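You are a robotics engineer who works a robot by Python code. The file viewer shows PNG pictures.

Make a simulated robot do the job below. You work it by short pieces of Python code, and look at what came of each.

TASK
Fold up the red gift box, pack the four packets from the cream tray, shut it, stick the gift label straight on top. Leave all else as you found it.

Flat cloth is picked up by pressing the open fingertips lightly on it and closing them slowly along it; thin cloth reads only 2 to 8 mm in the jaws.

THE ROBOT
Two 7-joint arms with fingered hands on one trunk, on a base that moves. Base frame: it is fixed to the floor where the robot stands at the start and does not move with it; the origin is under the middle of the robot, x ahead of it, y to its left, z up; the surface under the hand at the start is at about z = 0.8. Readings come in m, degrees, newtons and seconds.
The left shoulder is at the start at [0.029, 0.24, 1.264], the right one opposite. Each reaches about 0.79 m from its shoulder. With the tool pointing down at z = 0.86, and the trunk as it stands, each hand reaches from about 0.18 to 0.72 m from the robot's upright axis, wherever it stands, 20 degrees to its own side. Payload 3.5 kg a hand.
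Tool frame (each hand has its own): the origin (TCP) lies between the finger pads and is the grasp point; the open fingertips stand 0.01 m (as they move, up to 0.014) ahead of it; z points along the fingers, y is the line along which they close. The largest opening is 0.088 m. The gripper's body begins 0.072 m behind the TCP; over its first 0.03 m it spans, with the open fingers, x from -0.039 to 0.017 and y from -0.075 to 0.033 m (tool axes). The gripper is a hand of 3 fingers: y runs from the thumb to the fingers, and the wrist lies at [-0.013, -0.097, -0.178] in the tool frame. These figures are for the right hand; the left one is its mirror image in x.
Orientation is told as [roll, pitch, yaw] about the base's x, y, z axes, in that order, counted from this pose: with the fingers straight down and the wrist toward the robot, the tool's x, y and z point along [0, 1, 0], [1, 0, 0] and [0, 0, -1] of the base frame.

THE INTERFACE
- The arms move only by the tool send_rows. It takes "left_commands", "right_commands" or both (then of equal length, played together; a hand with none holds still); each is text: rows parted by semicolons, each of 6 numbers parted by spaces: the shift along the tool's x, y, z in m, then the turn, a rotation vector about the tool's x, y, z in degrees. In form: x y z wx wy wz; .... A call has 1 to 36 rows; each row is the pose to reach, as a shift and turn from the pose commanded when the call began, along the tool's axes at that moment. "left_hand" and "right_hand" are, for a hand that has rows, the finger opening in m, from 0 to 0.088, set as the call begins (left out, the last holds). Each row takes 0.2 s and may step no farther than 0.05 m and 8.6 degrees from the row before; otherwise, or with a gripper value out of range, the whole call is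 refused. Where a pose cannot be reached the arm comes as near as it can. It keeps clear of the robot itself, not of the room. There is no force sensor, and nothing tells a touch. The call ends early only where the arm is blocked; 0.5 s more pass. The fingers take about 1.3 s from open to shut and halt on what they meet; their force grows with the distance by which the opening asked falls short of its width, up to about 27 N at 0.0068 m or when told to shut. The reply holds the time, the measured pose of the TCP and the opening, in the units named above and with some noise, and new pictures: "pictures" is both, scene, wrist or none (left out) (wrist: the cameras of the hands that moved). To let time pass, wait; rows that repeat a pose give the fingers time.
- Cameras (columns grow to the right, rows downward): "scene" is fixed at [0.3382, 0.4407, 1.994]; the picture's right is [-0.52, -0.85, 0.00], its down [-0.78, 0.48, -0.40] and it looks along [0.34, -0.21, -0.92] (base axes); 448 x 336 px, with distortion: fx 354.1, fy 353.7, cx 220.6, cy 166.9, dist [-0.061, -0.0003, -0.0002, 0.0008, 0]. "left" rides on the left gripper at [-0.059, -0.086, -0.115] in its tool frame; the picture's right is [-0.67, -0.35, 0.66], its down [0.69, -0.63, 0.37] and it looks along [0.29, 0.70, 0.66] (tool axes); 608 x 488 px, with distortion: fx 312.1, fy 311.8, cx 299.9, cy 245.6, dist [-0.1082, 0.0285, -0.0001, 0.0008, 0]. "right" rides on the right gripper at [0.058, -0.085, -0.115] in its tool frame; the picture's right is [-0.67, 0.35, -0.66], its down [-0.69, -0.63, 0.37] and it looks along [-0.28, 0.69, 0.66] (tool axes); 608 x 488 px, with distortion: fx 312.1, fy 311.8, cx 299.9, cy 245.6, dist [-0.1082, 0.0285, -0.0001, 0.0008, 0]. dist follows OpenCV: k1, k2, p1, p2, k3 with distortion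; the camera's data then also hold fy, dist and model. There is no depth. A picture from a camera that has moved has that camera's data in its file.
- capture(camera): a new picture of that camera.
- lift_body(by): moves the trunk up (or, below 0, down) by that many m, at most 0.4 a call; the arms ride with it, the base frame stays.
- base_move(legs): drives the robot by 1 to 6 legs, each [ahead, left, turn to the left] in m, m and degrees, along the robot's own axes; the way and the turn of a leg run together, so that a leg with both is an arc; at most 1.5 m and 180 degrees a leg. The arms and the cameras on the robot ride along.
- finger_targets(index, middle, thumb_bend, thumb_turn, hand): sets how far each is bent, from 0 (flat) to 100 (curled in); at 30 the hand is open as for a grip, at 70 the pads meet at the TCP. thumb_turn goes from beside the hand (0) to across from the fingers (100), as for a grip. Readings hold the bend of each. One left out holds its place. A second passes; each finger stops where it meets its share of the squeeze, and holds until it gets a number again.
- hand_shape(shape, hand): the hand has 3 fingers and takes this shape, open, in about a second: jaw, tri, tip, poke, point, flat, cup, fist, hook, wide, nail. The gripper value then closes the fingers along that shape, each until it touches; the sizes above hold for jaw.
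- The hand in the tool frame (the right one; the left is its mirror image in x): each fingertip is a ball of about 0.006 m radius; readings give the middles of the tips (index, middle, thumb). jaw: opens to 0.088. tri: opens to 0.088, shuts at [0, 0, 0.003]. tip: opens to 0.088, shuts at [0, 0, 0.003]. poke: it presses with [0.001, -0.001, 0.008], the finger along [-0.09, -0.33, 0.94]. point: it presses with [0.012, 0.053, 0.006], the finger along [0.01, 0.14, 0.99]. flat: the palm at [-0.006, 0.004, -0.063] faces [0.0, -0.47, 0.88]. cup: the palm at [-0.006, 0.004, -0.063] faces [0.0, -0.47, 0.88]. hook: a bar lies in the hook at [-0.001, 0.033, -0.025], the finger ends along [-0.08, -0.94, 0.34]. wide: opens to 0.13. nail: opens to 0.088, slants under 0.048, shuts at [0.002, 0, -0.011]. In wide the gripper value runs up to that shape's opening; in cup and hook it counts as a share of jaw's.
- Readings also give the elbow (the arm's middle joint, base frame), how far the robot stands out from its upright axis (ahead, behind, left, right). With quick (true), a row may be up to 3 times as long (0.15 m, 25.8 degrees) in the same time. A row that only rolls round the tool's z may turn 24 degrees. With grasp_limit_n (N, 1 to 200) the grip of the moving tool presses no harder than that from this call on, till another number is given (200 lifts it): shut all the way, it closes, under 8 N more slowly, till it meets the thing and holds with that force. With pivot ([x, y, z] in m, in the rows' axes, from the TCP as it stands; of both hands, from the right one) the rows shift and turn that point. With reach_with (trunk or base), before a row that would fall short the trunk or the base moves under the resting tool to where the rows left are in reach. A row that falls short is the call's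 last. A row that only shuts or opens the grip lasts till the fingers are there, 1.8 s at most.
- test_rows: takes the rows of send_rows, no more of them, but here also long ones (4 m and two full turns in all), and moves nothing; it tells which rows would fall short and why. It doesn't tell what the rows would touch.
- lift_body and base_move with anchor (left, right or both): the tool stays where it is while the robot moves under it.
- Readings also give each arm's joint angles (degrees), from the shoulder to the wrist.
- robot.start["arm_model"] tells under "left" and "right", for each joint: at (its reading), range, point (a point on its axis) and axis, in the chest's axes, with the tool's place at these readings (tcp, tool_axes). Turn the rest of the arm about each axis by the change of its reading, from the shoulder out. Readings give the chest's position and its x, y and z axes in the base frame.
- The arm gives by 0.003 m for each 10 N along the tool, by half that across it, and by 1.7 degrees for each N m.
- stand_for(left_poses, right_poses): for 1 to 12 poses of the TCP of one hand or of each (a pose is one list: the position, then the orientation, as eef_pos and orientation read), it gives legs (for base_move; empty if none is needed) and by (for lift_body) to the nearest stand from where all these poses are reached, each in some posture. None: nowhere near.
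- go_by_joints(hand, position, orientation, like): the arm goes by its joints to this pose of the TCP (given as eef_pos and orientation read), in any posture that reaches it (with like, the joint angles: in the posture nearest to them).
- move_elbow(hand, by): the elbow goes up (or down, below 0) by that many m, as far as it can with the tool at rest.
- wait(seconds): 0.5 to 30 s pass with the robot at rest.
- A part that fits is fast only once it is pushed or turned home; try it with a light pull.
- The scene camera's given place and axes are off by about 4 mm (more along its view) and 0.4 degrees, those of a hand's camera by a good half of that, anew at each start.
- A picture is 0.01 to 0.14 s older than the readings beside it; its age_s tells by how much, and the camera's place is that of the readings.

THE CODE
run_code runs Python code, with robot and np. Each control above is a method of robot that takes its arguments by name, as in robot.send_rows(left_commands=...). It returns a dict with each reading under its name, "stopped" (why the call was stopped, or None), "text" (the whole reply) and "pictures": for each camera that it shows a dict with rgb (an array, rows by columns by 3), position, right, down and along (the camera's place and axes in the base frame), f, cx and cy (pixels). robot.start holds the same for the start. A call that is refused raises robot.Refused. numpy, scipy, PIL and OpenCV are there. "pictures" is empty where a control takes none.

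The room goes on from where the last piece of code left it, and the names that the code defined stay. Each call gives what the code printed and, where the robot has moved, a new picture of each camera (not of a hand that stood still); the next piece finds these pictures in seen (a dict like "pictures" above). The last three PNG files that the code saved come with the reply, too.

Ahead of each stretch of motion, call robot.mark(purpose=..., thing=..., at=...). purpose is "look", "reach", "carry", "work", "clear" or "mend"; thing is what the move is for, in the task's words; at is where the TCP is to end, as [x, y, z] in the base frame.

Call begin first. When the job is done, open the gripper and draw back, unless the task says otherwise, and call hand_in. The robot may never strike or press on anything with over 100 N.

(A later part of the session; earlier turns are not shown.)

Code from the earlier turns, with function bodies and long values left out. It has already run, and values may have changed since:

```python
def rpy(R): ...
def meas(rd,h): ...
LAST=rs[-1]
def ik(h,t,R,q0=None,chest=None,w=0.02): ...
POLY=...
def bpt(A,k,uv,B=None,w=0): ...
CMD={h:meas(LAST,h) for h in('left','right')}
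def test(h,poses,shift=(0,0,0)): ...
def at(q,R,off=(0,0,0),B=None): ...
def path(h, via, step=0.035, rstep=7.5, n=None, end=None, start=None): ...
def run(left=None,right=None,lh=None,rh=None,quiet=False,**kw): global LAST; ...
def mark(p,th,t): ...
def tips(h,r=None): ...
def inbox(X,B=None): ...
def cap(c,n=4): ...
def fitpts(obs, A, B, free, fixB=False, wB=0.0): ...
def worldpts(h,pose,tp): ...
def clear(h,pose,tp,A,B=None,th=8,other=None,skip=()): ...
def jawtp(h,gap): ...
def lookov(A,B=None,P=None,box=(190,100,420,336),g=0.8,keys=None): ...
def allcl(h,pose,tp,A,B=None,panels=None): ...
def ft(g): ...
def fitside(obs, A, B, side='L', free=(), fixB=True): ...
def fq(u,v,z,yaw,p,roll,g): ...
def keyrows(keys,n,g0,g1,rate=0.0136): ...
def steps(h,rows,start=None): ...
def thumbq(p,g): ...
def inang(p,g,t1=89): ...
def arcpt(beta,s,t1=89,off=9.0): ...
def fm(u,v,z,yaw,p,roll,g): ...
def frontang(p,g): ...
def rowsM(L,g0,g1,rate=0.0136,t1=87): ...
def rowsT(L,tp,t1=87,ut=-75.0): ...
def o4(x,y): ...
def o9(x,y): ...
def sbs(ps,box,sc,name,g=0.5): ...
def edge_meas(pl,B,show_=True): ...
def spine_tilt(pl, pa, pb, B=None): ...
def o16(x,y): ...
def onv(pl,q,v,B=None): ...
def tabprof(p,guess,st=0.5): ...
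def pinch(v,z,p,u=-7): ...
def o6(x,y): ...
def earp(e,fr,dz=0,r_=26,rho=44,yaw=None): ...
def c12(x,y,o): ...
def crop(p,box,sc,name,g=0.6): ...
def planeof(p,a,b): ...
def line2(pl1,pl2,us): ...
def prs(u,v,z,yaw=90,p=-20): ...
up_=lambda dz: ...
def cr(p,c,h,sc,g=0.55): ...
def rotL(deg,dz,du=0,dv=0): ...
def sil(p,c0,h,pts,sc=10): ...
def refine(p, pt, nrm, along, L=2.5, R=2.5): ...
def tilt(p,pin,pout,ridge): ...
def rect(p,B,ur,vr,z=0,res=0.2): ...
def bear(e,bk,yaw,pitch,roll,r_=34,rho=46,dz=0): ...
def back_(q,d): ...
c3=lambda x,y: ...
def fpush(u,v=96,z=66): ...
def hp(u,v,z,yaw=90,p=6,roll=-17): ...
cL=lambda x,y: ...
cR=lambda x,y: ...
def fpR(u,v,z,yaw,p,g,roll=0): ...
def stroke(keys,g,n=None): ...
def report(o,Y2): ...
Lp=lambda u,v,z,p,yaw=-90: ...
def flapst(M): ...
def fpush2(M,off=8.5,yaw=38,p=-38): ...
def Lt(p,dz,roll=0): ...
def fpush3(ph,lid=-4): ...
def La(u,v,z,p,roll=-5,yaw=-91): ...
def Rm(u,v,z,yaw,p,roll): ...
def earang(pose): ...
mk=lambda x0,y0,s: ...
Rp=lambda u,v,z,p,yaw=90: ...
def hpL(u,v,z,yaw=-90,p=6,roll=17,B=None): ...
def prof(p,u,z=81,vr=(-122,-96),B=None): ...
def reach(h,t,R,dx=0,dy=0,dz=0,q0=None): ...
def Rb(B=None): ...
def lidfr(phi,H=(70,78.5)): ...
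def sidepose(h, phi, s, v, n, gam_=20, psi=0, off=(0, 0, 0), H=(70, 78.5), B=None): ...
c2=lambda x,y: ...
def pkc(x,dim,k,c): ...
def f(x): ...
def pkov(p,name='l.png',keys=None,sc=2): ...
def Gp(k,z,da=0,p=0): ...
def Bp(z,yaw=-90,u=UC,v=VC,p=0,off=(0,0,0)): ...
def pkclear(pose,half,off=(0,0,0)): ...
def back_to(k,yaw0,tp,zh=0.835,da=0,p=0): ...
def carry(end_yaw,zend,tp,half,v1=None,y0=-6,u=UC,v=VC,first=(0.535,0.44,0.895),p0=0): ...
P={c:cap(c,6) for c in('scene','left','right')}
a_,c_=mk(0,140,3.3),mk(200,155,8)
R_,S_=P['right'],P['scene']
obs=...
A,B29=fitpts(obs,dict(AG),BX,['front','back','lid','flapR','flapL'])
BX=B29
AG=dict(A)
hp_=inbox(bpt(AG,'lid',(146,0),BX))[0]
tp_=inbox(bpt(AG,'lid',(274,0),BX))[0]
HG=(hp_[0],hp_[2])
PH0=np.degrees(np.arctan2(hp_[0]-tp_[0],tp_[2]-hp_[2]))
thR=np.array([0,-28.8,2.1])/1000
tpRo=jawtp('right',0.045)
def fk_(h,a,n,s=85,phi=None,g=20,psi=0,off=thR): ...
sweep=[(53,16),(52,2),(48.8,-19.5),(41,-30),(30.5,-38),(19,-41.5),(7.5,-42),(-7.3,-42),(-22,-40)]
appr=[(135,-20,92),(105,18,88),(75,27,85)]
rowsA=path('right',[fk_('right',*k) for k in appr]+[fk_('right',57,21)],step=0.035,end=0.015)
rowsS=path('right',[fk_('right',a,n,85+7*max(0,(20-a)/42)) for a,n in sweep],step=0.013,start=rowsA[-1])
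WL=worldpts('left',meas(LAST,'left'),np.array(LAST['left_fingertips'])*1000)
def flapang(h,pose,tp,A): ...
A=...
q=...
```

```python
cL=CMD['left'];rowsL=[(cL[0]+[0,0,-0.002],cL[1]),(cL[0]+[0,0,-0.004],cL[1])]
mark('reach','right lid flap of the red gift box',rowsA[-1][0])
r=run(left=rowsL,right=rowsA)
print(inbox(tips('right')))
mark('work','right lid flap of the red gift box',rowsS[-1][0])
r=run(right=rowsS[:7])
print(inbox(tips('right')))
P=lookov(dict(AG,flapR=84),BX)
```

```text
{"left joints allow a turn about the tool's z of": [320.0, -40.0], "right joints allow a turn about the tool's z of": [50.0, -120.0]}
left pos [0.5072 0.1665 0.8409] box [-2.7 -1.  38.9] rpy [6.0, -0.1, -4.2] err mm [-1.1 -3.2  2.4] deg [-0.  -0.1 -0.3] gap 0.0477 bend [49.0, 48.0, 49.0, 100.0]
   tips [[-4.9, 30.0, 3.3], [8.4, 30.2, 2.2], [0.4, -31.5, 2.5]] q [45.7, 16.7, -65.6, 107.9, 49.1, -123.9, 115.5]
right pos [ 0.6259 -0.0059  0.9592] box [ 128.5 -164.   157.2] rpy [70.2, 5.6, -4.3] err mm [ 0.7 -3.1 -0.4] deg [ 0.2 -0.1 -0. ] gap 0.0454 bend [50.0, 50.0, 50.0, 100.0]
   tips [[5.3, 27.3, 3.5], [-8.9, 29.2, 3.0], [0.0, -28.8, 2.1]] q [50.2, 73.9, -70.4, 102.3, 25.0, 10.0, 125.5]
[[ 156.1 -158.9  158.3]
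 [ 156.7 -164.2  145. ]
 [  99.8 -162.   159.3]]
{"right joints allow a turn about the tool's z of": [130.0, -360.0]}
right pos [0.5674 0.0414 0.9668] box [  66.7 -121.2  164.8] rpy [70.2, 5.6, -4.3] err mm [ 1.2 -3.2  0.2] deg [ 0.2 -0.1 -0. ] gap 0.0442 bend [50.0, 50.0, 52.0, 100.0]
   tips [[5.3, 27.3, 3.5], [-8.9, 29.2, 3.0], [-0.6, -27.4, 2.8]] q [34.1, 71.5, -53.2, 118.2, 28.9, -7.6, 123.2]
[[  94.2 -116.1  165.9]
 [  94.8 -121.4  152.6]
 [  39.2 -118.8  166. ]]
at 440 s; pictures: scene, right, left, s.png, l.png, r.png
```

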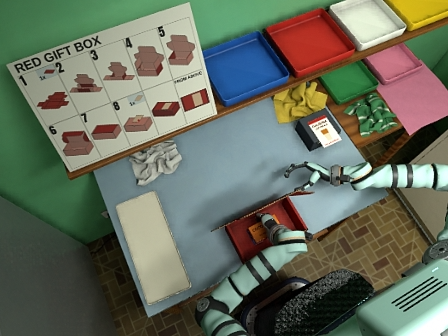

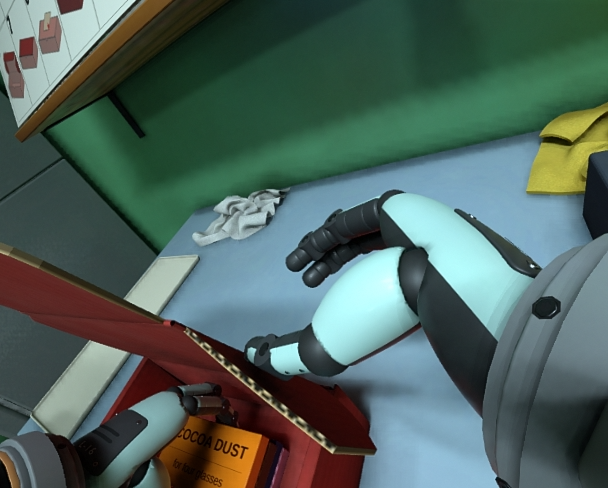

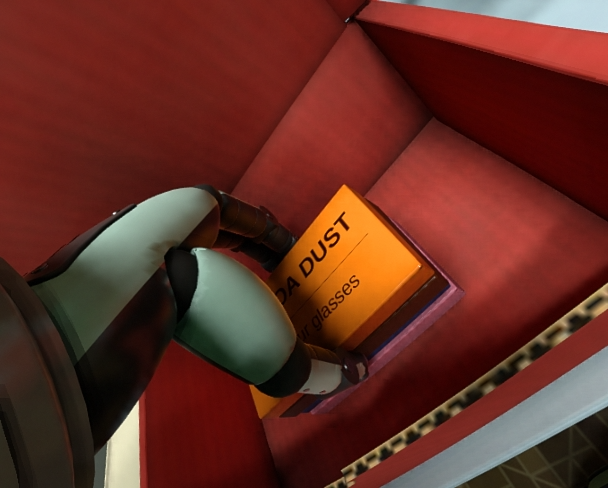

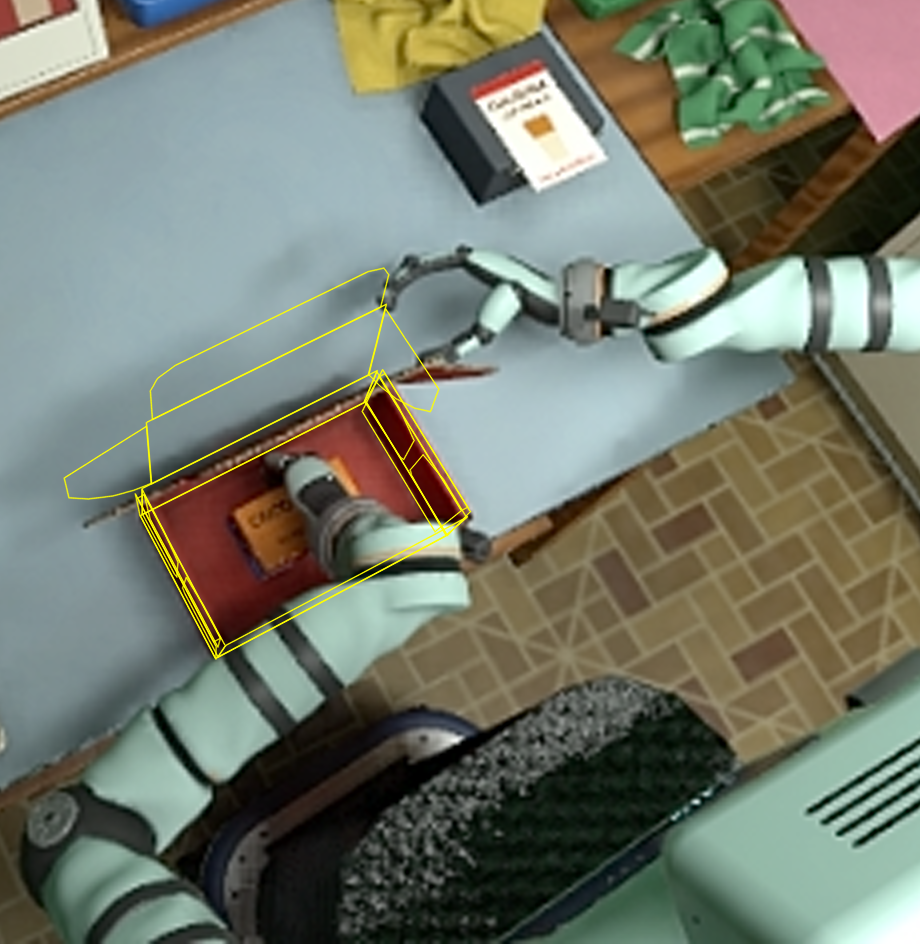

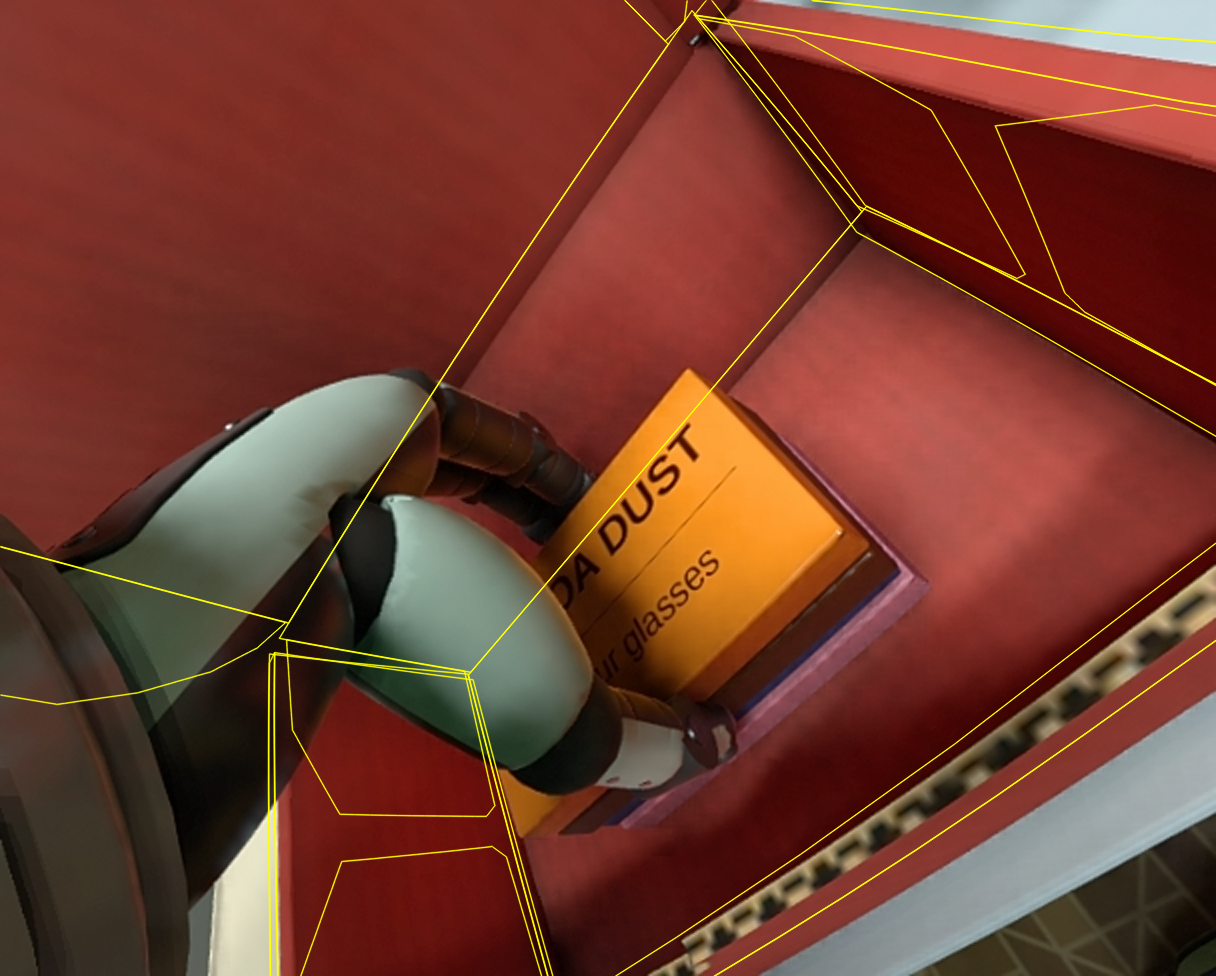

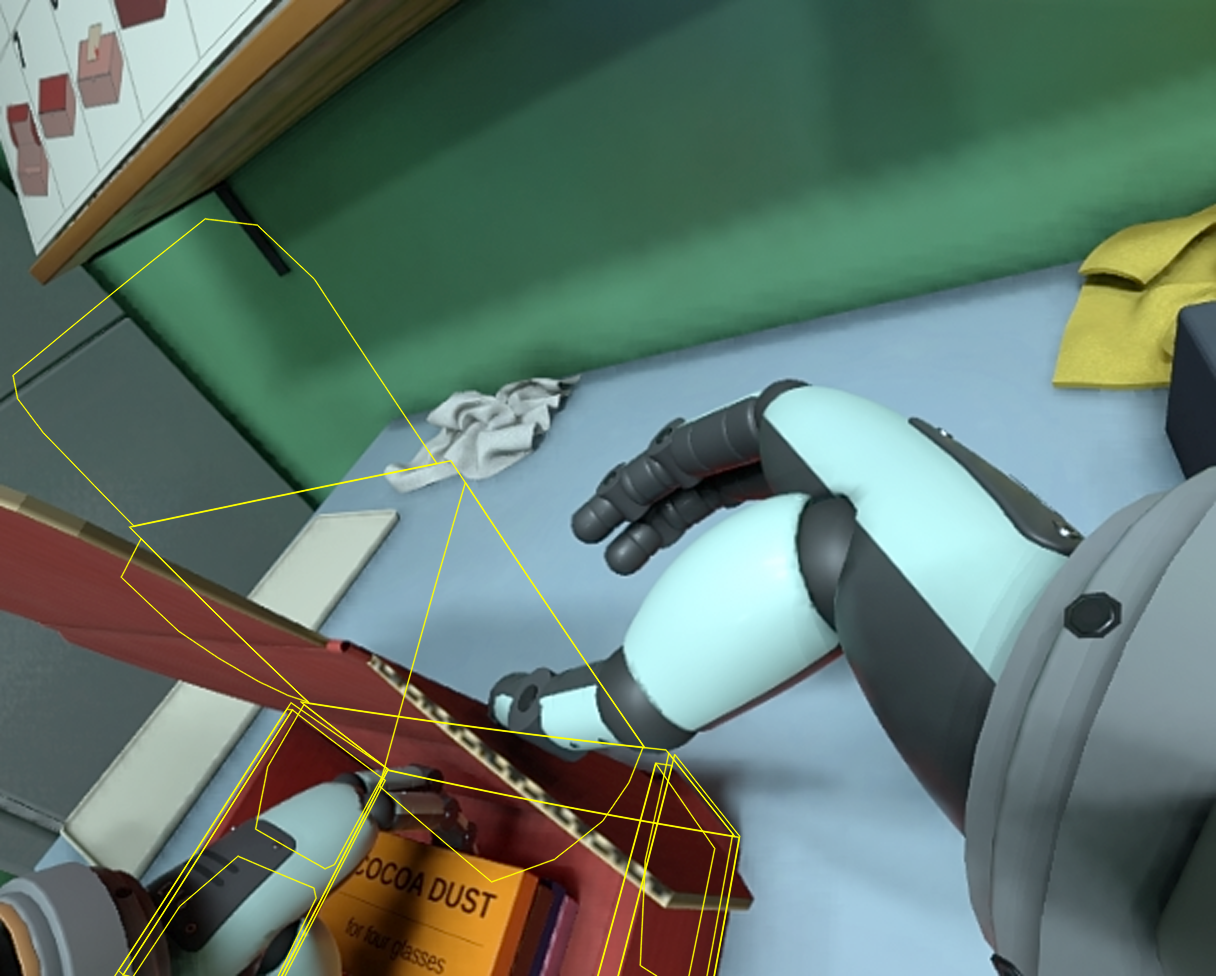

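```python
P={c:cap(c,6) for c in('scene','left','right')}
crop(P['right'],(0,220,400,488),3,'a.png',0.7)
crop(P['scene'],(200,155,330,275),8,'c.png',0.9)
```

```text
at 440 s; pictures: a.png, c.png
```

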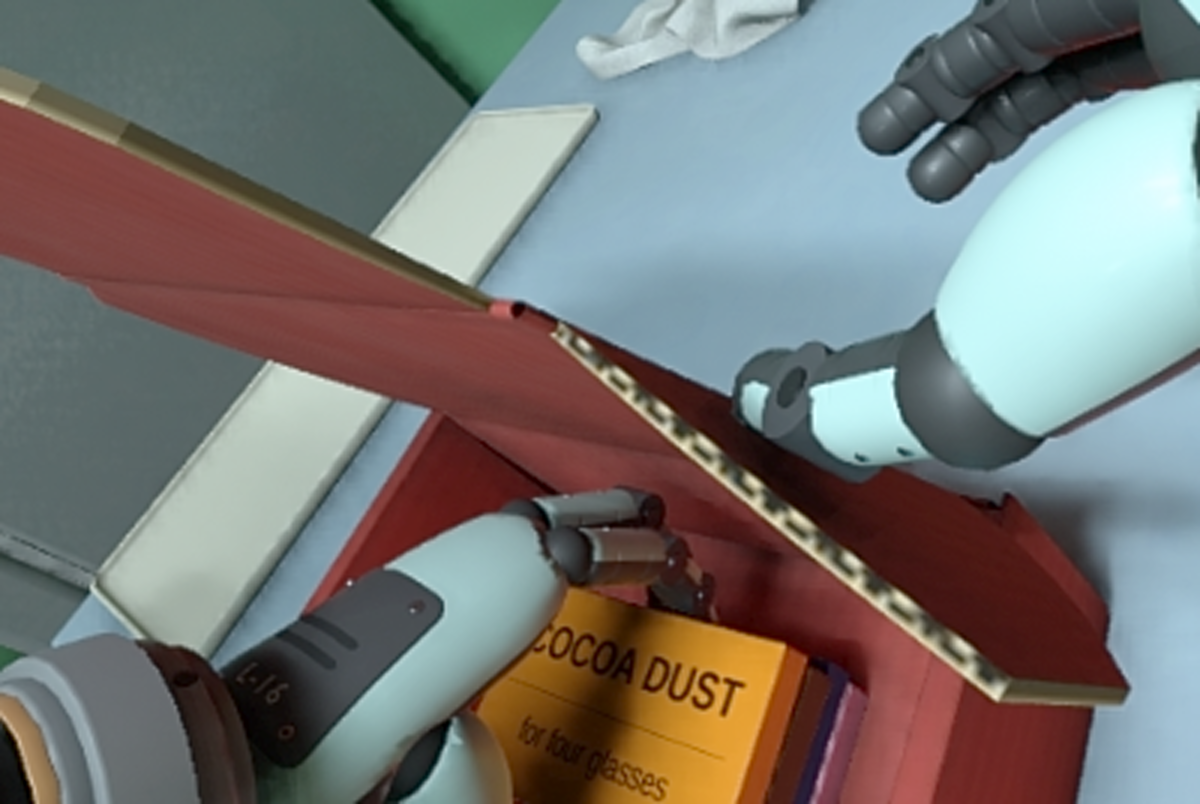

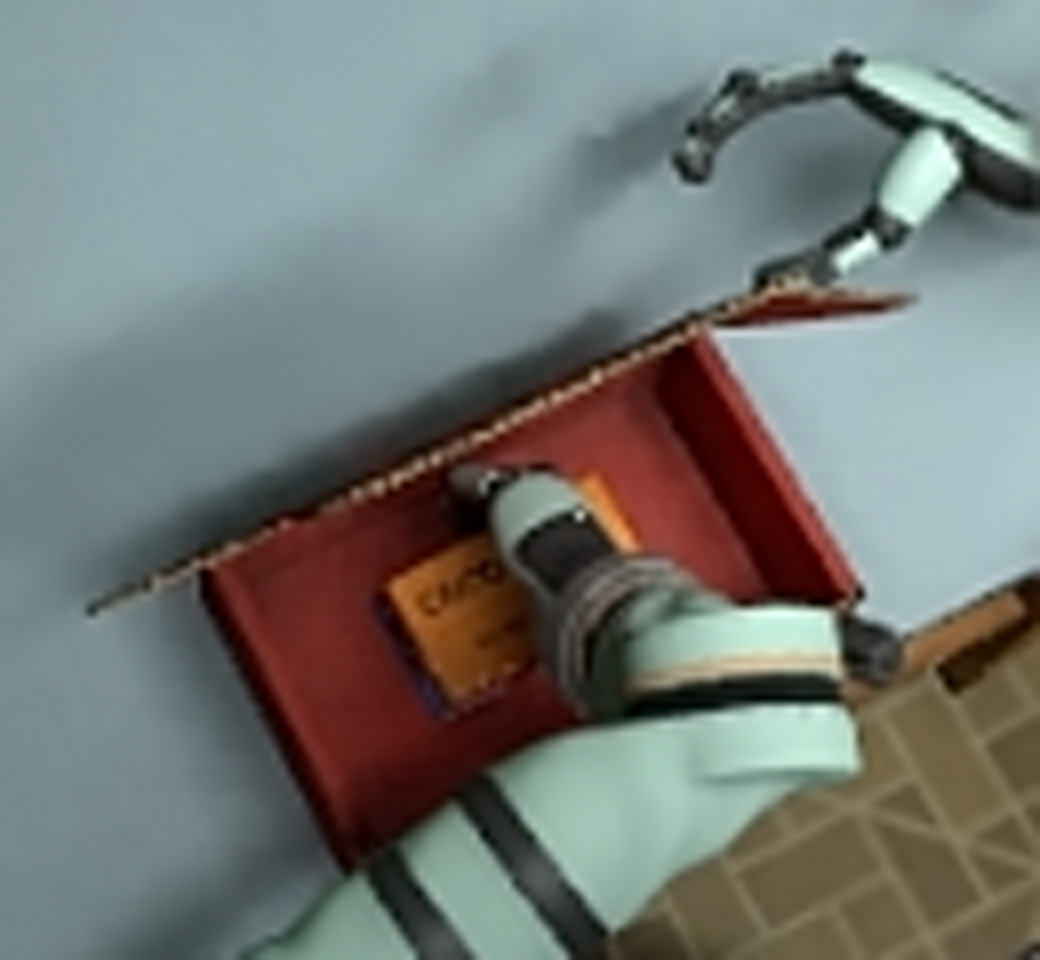

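```python
a_,c_=mk(0,220,3),mk(200,155,8);R_,S_=P['right'],P['scene']
obs=[(R_,a_(518,309),'lid',(274,-102)),(R_,a_(85,283),'lid',(274,102)),(R_,a_(1003,690),'flapR',(245,-171)),(R_,a_(1127,694),'flapR',(202,-171)),(R_,a_(558,330),'flapR',(267,-102)),(R_,a_(122,133),'tuck',(325,-97)),(R_,a_(1006,497),'outR',(68,-192)),(R_,a_(1110,620),'base',(68,-113.7),-0.5),
(S_,c_(915,298),'flapR',(245,-171)),(S_,c_(88,612),'flapL',(245,171)),(S_,c_(860,592),'outR',(-68,-192)),(S_,c_(350,874),'base',(-68,113.7),-0.5),(S_,c_(200,592),'base',(68,113.7),-0.5),(S_,c_(400,483),'tuck',((347,-77),(347,77))),(S_,c_(700,330),'tuck',((347,-77),(347,77)))]
A,B30=fitpts(obs,dict(AG,lid=24,flapR=25,tuck=0),BX,['back','lid','flapR','flapL','tuck'])
_=lookov(A,B30,P)
tpLn=np.array(LAST['left_fingertips'])*1000
print(allcl('left',meas(LAST,'left'),tpLn,A,B30,panels=['lid','tuck','back','flapR']))
print(allcl('right',meas(LAST,'right'),np.array(LAST['right_fingertips'])*1000,A,B30,panels=['lid','tuck','back','flapR']))
print(inbox(bpt(A,'flapR',[(147,-102),(151,-118),(161,-136),(180,-156),(202,-171),(245,-171)],B30),B30))
```

```text
c [0.5073 0.1678] yaw -5.2 {'back': 89.6, 'lid': 15.7, 'flapR': 25.8, 'flapL': 0.4, 'tuck': 0.6} res [0.7 3.7 0.7 0.6 0.1 2.5 1.7 2.3 0.9 3.1 1.6 3.7 0.3 2.  0.2]
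{'index': (22.1, 'back', (136, -10, 30)), 'middle': (13.3, 'back', (136, 5, 21)), 'thumb': (64.6, 'lid', (206, -18, 77)), 'palm': (26.1, 'lid', (188, 4, 37)), 'wrist': (53.0, 'lid', (268, 3, 59)), 'cam': (94.9, 'lid', (263, -41, 103))}
{'index': (45.5, 'flapR', (223, -91, -53)), 'middle': (44.3, 'flapR', (210, -97, -53)), 'thumb': (-1.9, 'flapR', (238, -117, -7)), 'palm': (53.7, 'flapR', (255, -199, -60)), 'wrist': (46.0, 'flapR', (264, -213, -28)), 'cam': (90.4, 'flapR', (314, -223, -51))}
[[  67.8 -102.    78.2]
 [  60.  -116.4   80.2]
 [  49.9 -132.6   87.8]
 [  36.5 -150.6  103.9]
 [  24.4 -164.1  123.4]
 [  13.  -164.1  164.8]]
at 440 s; pictures: s.png, l.png, r.png
```

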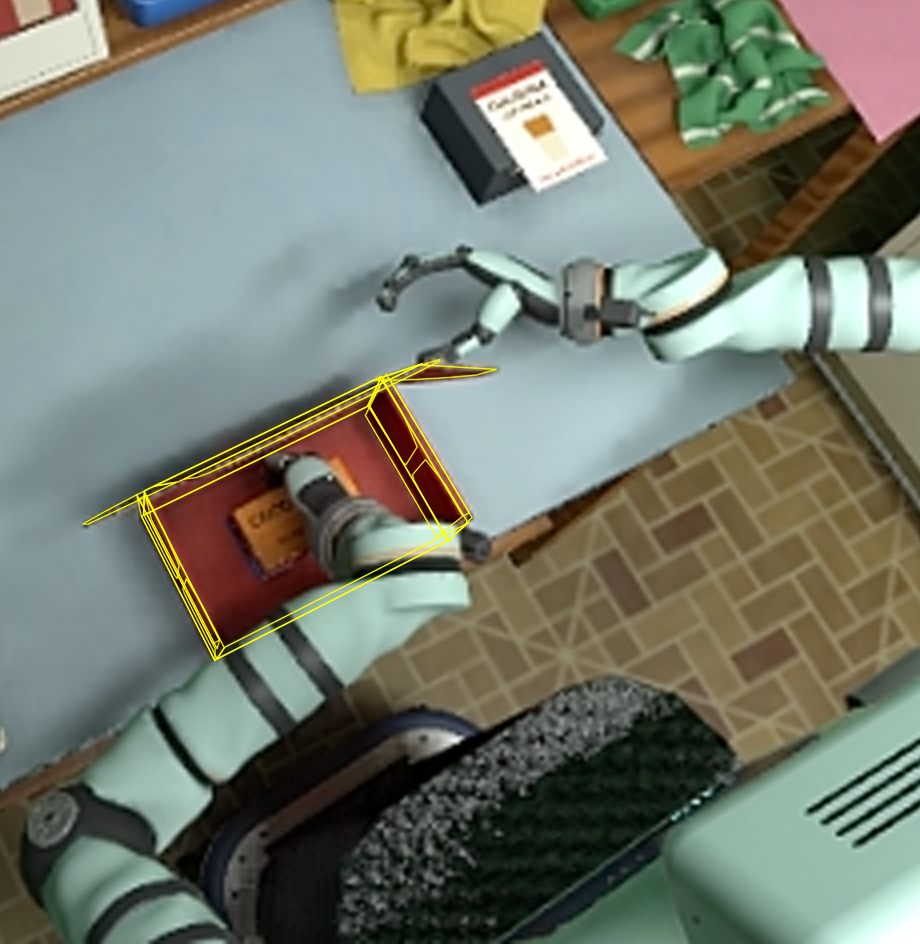

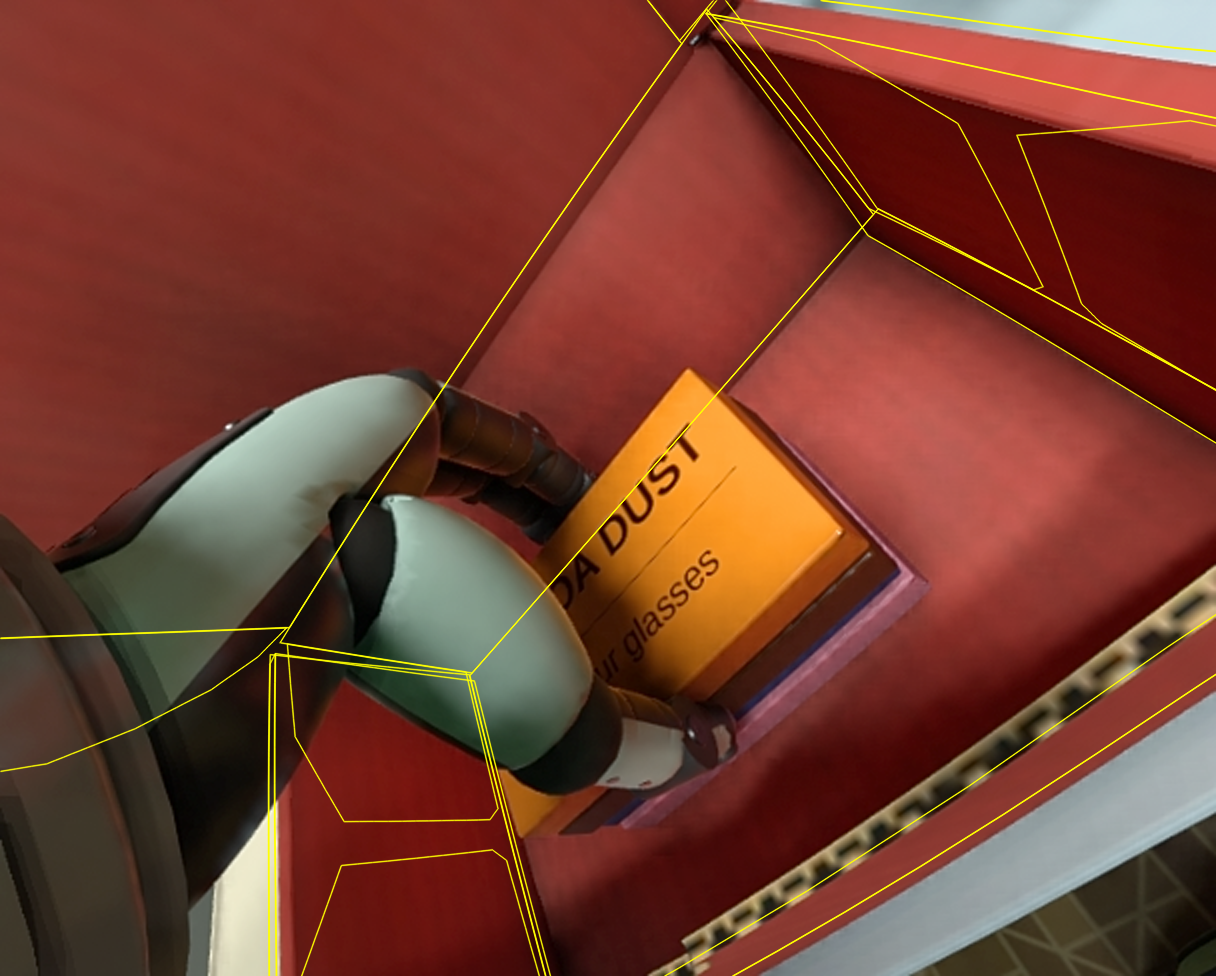

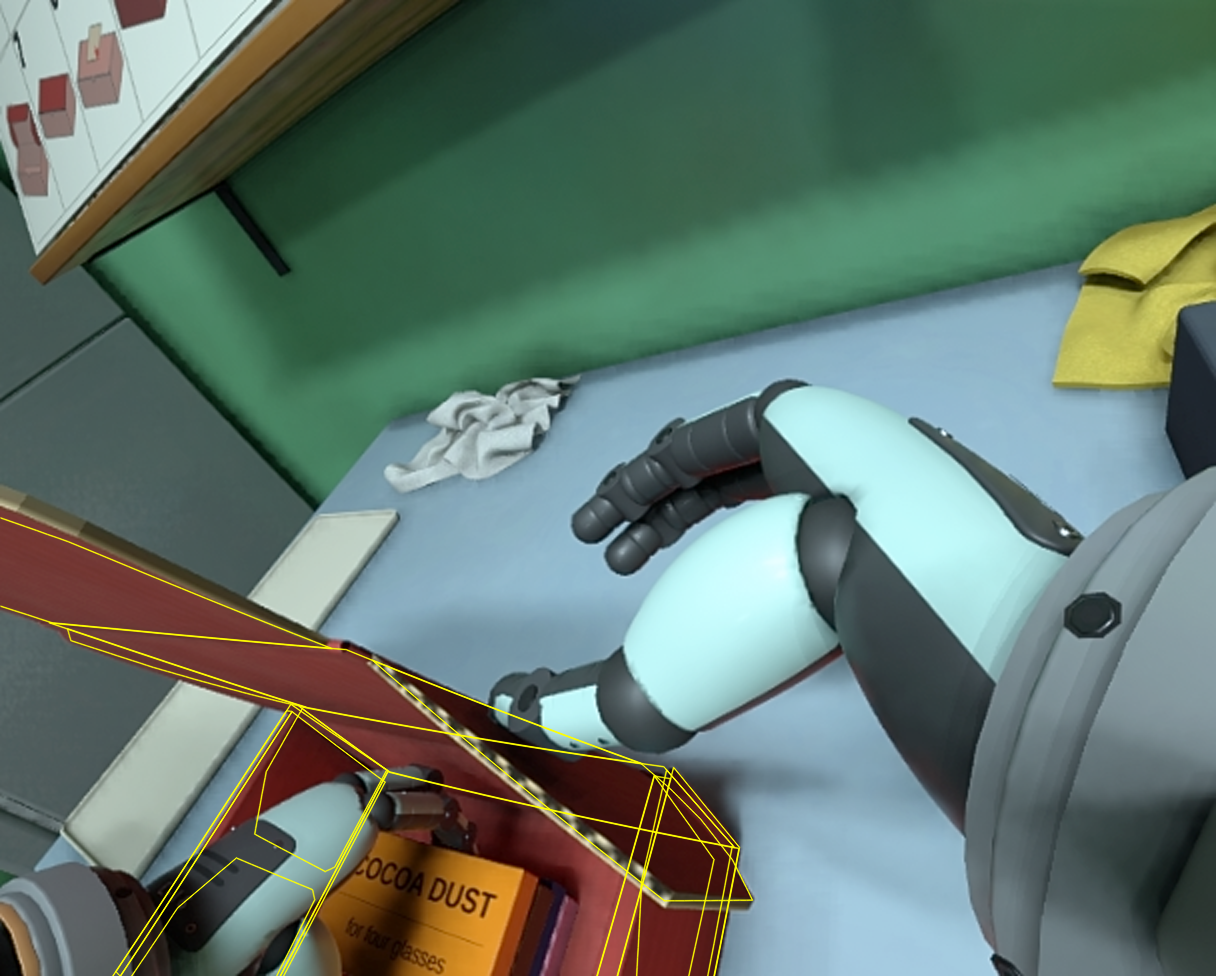

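```python
BX=dict(c=B30['c'].copy(),a=np.radians(-4.7));AG=dict(A)
HG=(68.5,77.2)
G2=0.058;th2=np.array([0,-35.5,2.5])/1000;tp2=jawtp('right',G2)
def flapkey(h,b,rho,phi,s=85,ro=None,off=th2,g=20):
    b=np.radians(b);a=rho*np.cos(b)+7.5*np.sin(b);n=-rho*np.sin(b)+7.5*np.cos(b)
    o,es,no=lidfr(phi,HG);sg=1 if h=='left' else -1
    R=sidepose(h,phi if ro is None else ro,0,0,0,g,0,H=HG)[1]
    return at(o+es*s+np.array([0,sg*(102+a),0])+no*n,R,off)
K=[(27,53,13,85,-4),(45,54,12,84,-3),(60,52,10,84,-2),(75,50,7,85,-1),(90,48,4,87,0),(105,46.5,2,89,0),(120,45,1,91,0),(132,44,0,92,0)]
p0=flapkey('right',*K[0])
print(inbox(CMD['right'][0]),inbox(p0[0]),inbox(p0[0]+p0[1]@th2))
c=CMD['right'];mid=(0.5*(c[0]+p0[0])+Rb()@np.array([0.004,0,0]),c[1])
rows0=path('right',[mid,p0],step=0.012)
rows1=path('right',[flapkey('right',*k) for k in K[1:4]],step=0.012,start=p0)
for p in rows0+rows1: print(inbox(p[0]+p[1]@th2),clear('right',p,tp2,dict(AG,lid=10),BX,th=8,other=WL,skip=('flapR',)))
mark('mend','right lid flap of the red gift box',rows1[-1][0])
r=run(right=rows0+rows1,rh=G2)
print(inbox(tips('right')))
P=lookov(dict(AG,flapR=75,lid=7),BX)
```

```text
[  68.7 -117.9  164.6] [  67.9 -155.   154.5] [  32.4 -152.6  156.1]
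[  35.8 -125.   164.7] []
[  36.9 -134.5  162.1] []
[  35.9 -143.9  159.2] []
[  32.4 -152.6  156.1] []
[  23.1 -149.   153.3] []
[  16.  -141.6  152.5] []
[  13.  -131.9  153.1] []
[  12.1 -122.2  155.9] []
{"right joints allow a turn about the tool's z of": [130.0, -360.0]}
right pos [0.5447 0.036  0.9586] box [  48.  -128.3  156.6] rpy [70.1, 1.2, -4.5] err mm [ 0.1 -3.7  0.4] deg [0.1 0.2 0.2] gap 0.0568 bend [44.0, 44.0, 44.0, 100.0]
   tips [[5.0, 35.1, 2.8], [-8.3, 34.2, 2.4], [-0.5, -36.5, 1.5]] q [22.1, 68.9, -43.8, 121.1, 24.9, -7.9, 117.4]
[[  83.2 -123.8  159.6]
 [  82.1 -128.7  147.3]
 [  11.5 -127.1  156.4]]
at 441 s; pictures: scene, right, s.png, l.png, r.png
```

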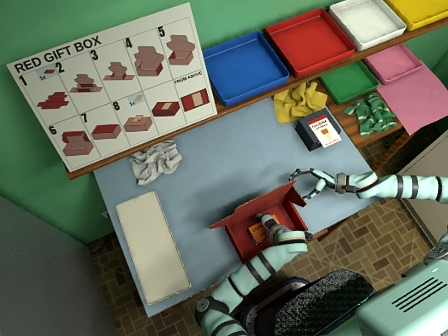

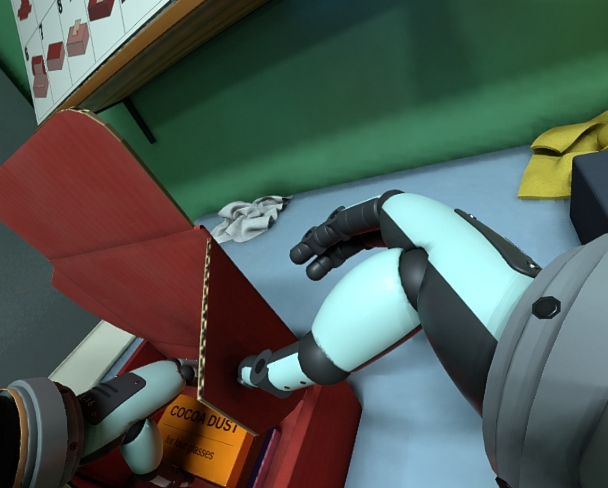

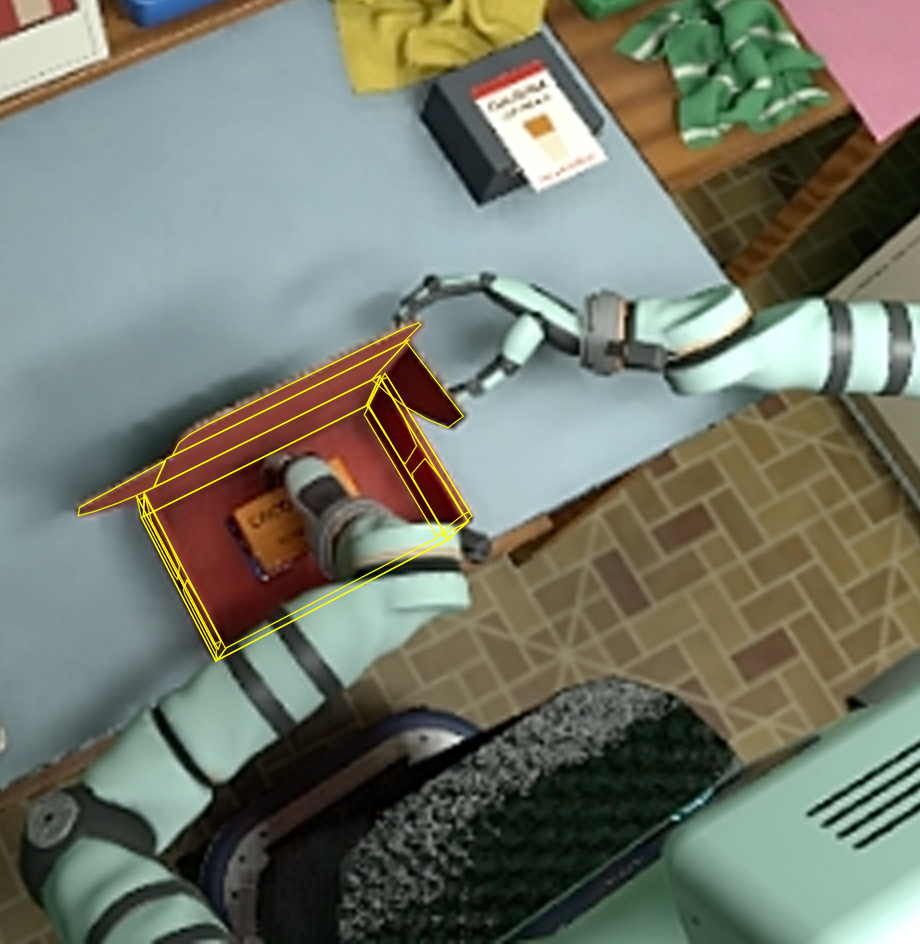

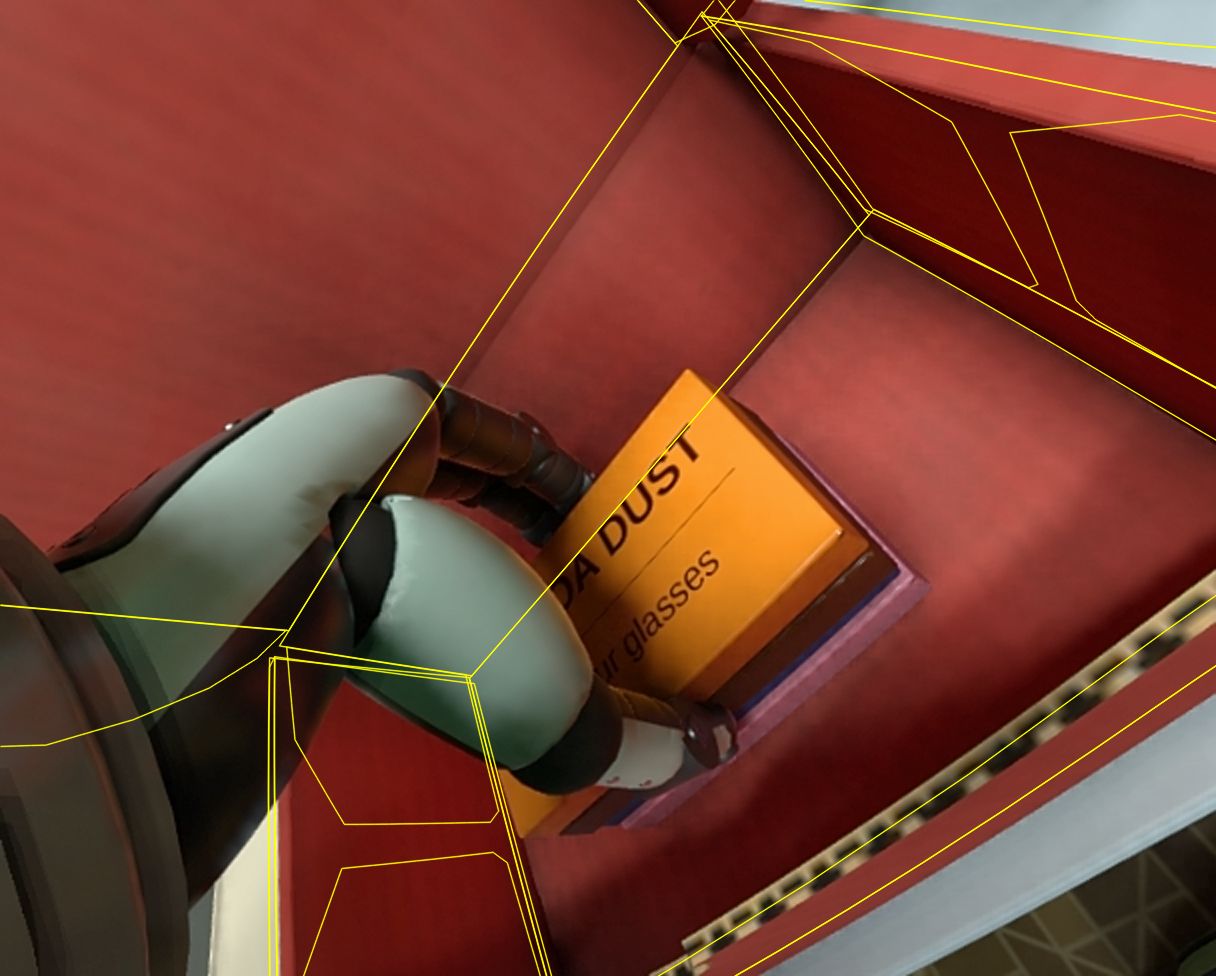

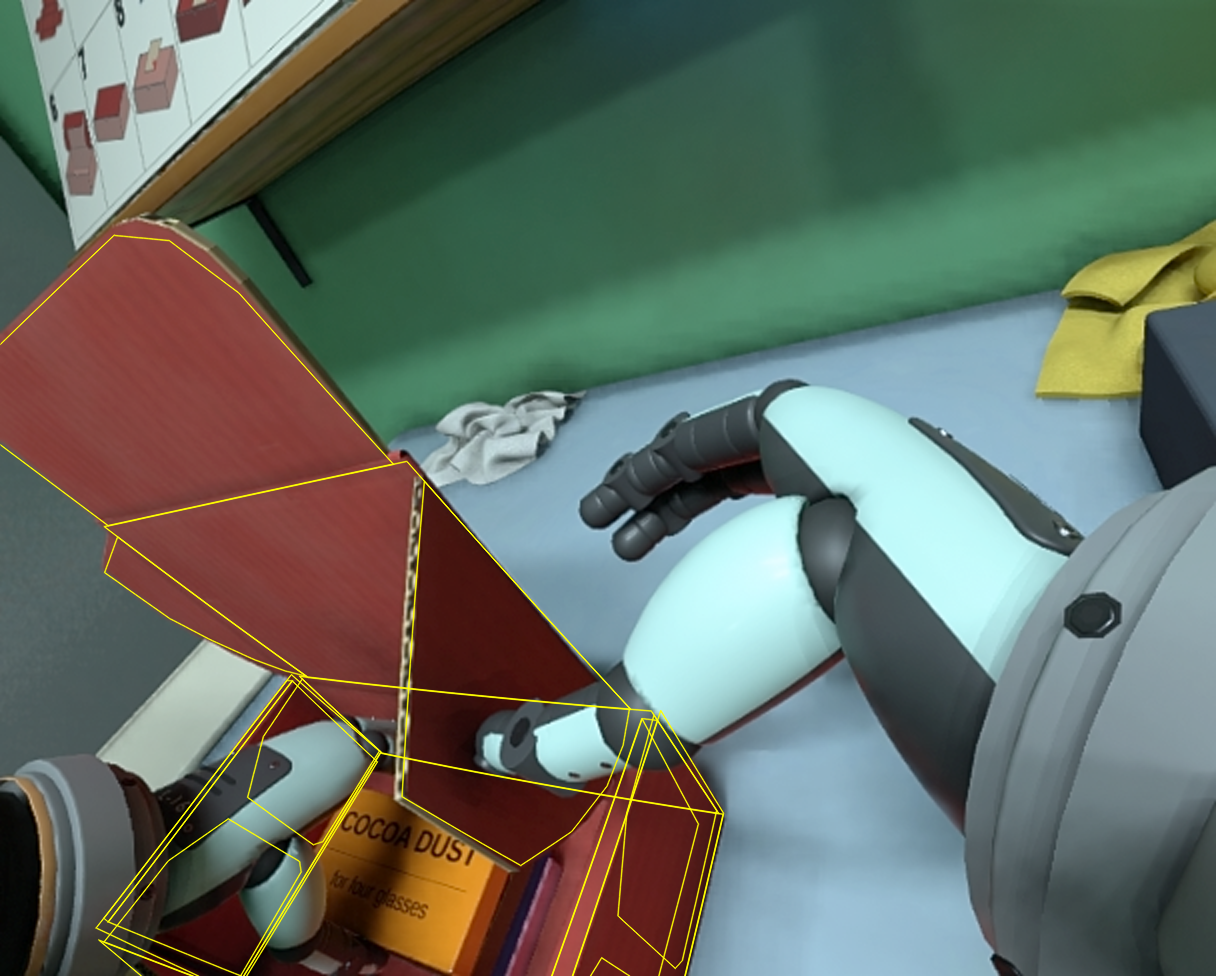

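```python
CMD['right']=(CMD['right'][0]+np.array([0.0005,-0.0033,0]),CMD['right'][1])
rows2=path('right',[flapkey('right',*k) for k in K[4:]],step=0.012)
for p in rows2: print(inbox(p[0]+p[1]@th2),clear('right',p,tp2,dict(AG,lid=1),BX,th=8,other=WL,skip=('flapR',)))
mark('work','right lid flap of the red gift box',rows2[-1][0])
r=run(right=rows2)
print(inbox(tips('right')))
P=lookov(dict(AG,flapR=132,lid=0),BX)
```

```text
[  13.6 -115.3  158.8] []
[  15.6 -105.2  162. ] []
[ 19.2 -95.6 165. ] []
[ 24.  -86.3 167.4] []
[ 30.8 -78.1 169.2] []
{"right joints allow a turn about the tool's z of": [130.0, -360.0]}
right pos [0.5664 0.0823 0.9705] box [ 65.9 -80.3 168.5] rpy [70.2, 0.0, -4.6] err mm [-0.4  0.2 -1.6] deg [ 0.2 -0.   0.1] gap 0.0573 bend [44.0, 44.0, 44.0, 99.0]
   tips [[5.0, 35.1, 2.8], [-8.3, 34.2, 2.4], [0.0, -36.3, 1.8]] q [28.2, 60.4, -45.1, 120.0, 27.1, -17.7, 118.1]
[[101.  -75.9 172.3]
 [100.1 -80.8 159.9]
 [ 29.6 -78.7 167.9]]
at 443 s; pictures: scene, right, s.png, l.png, r.png
```

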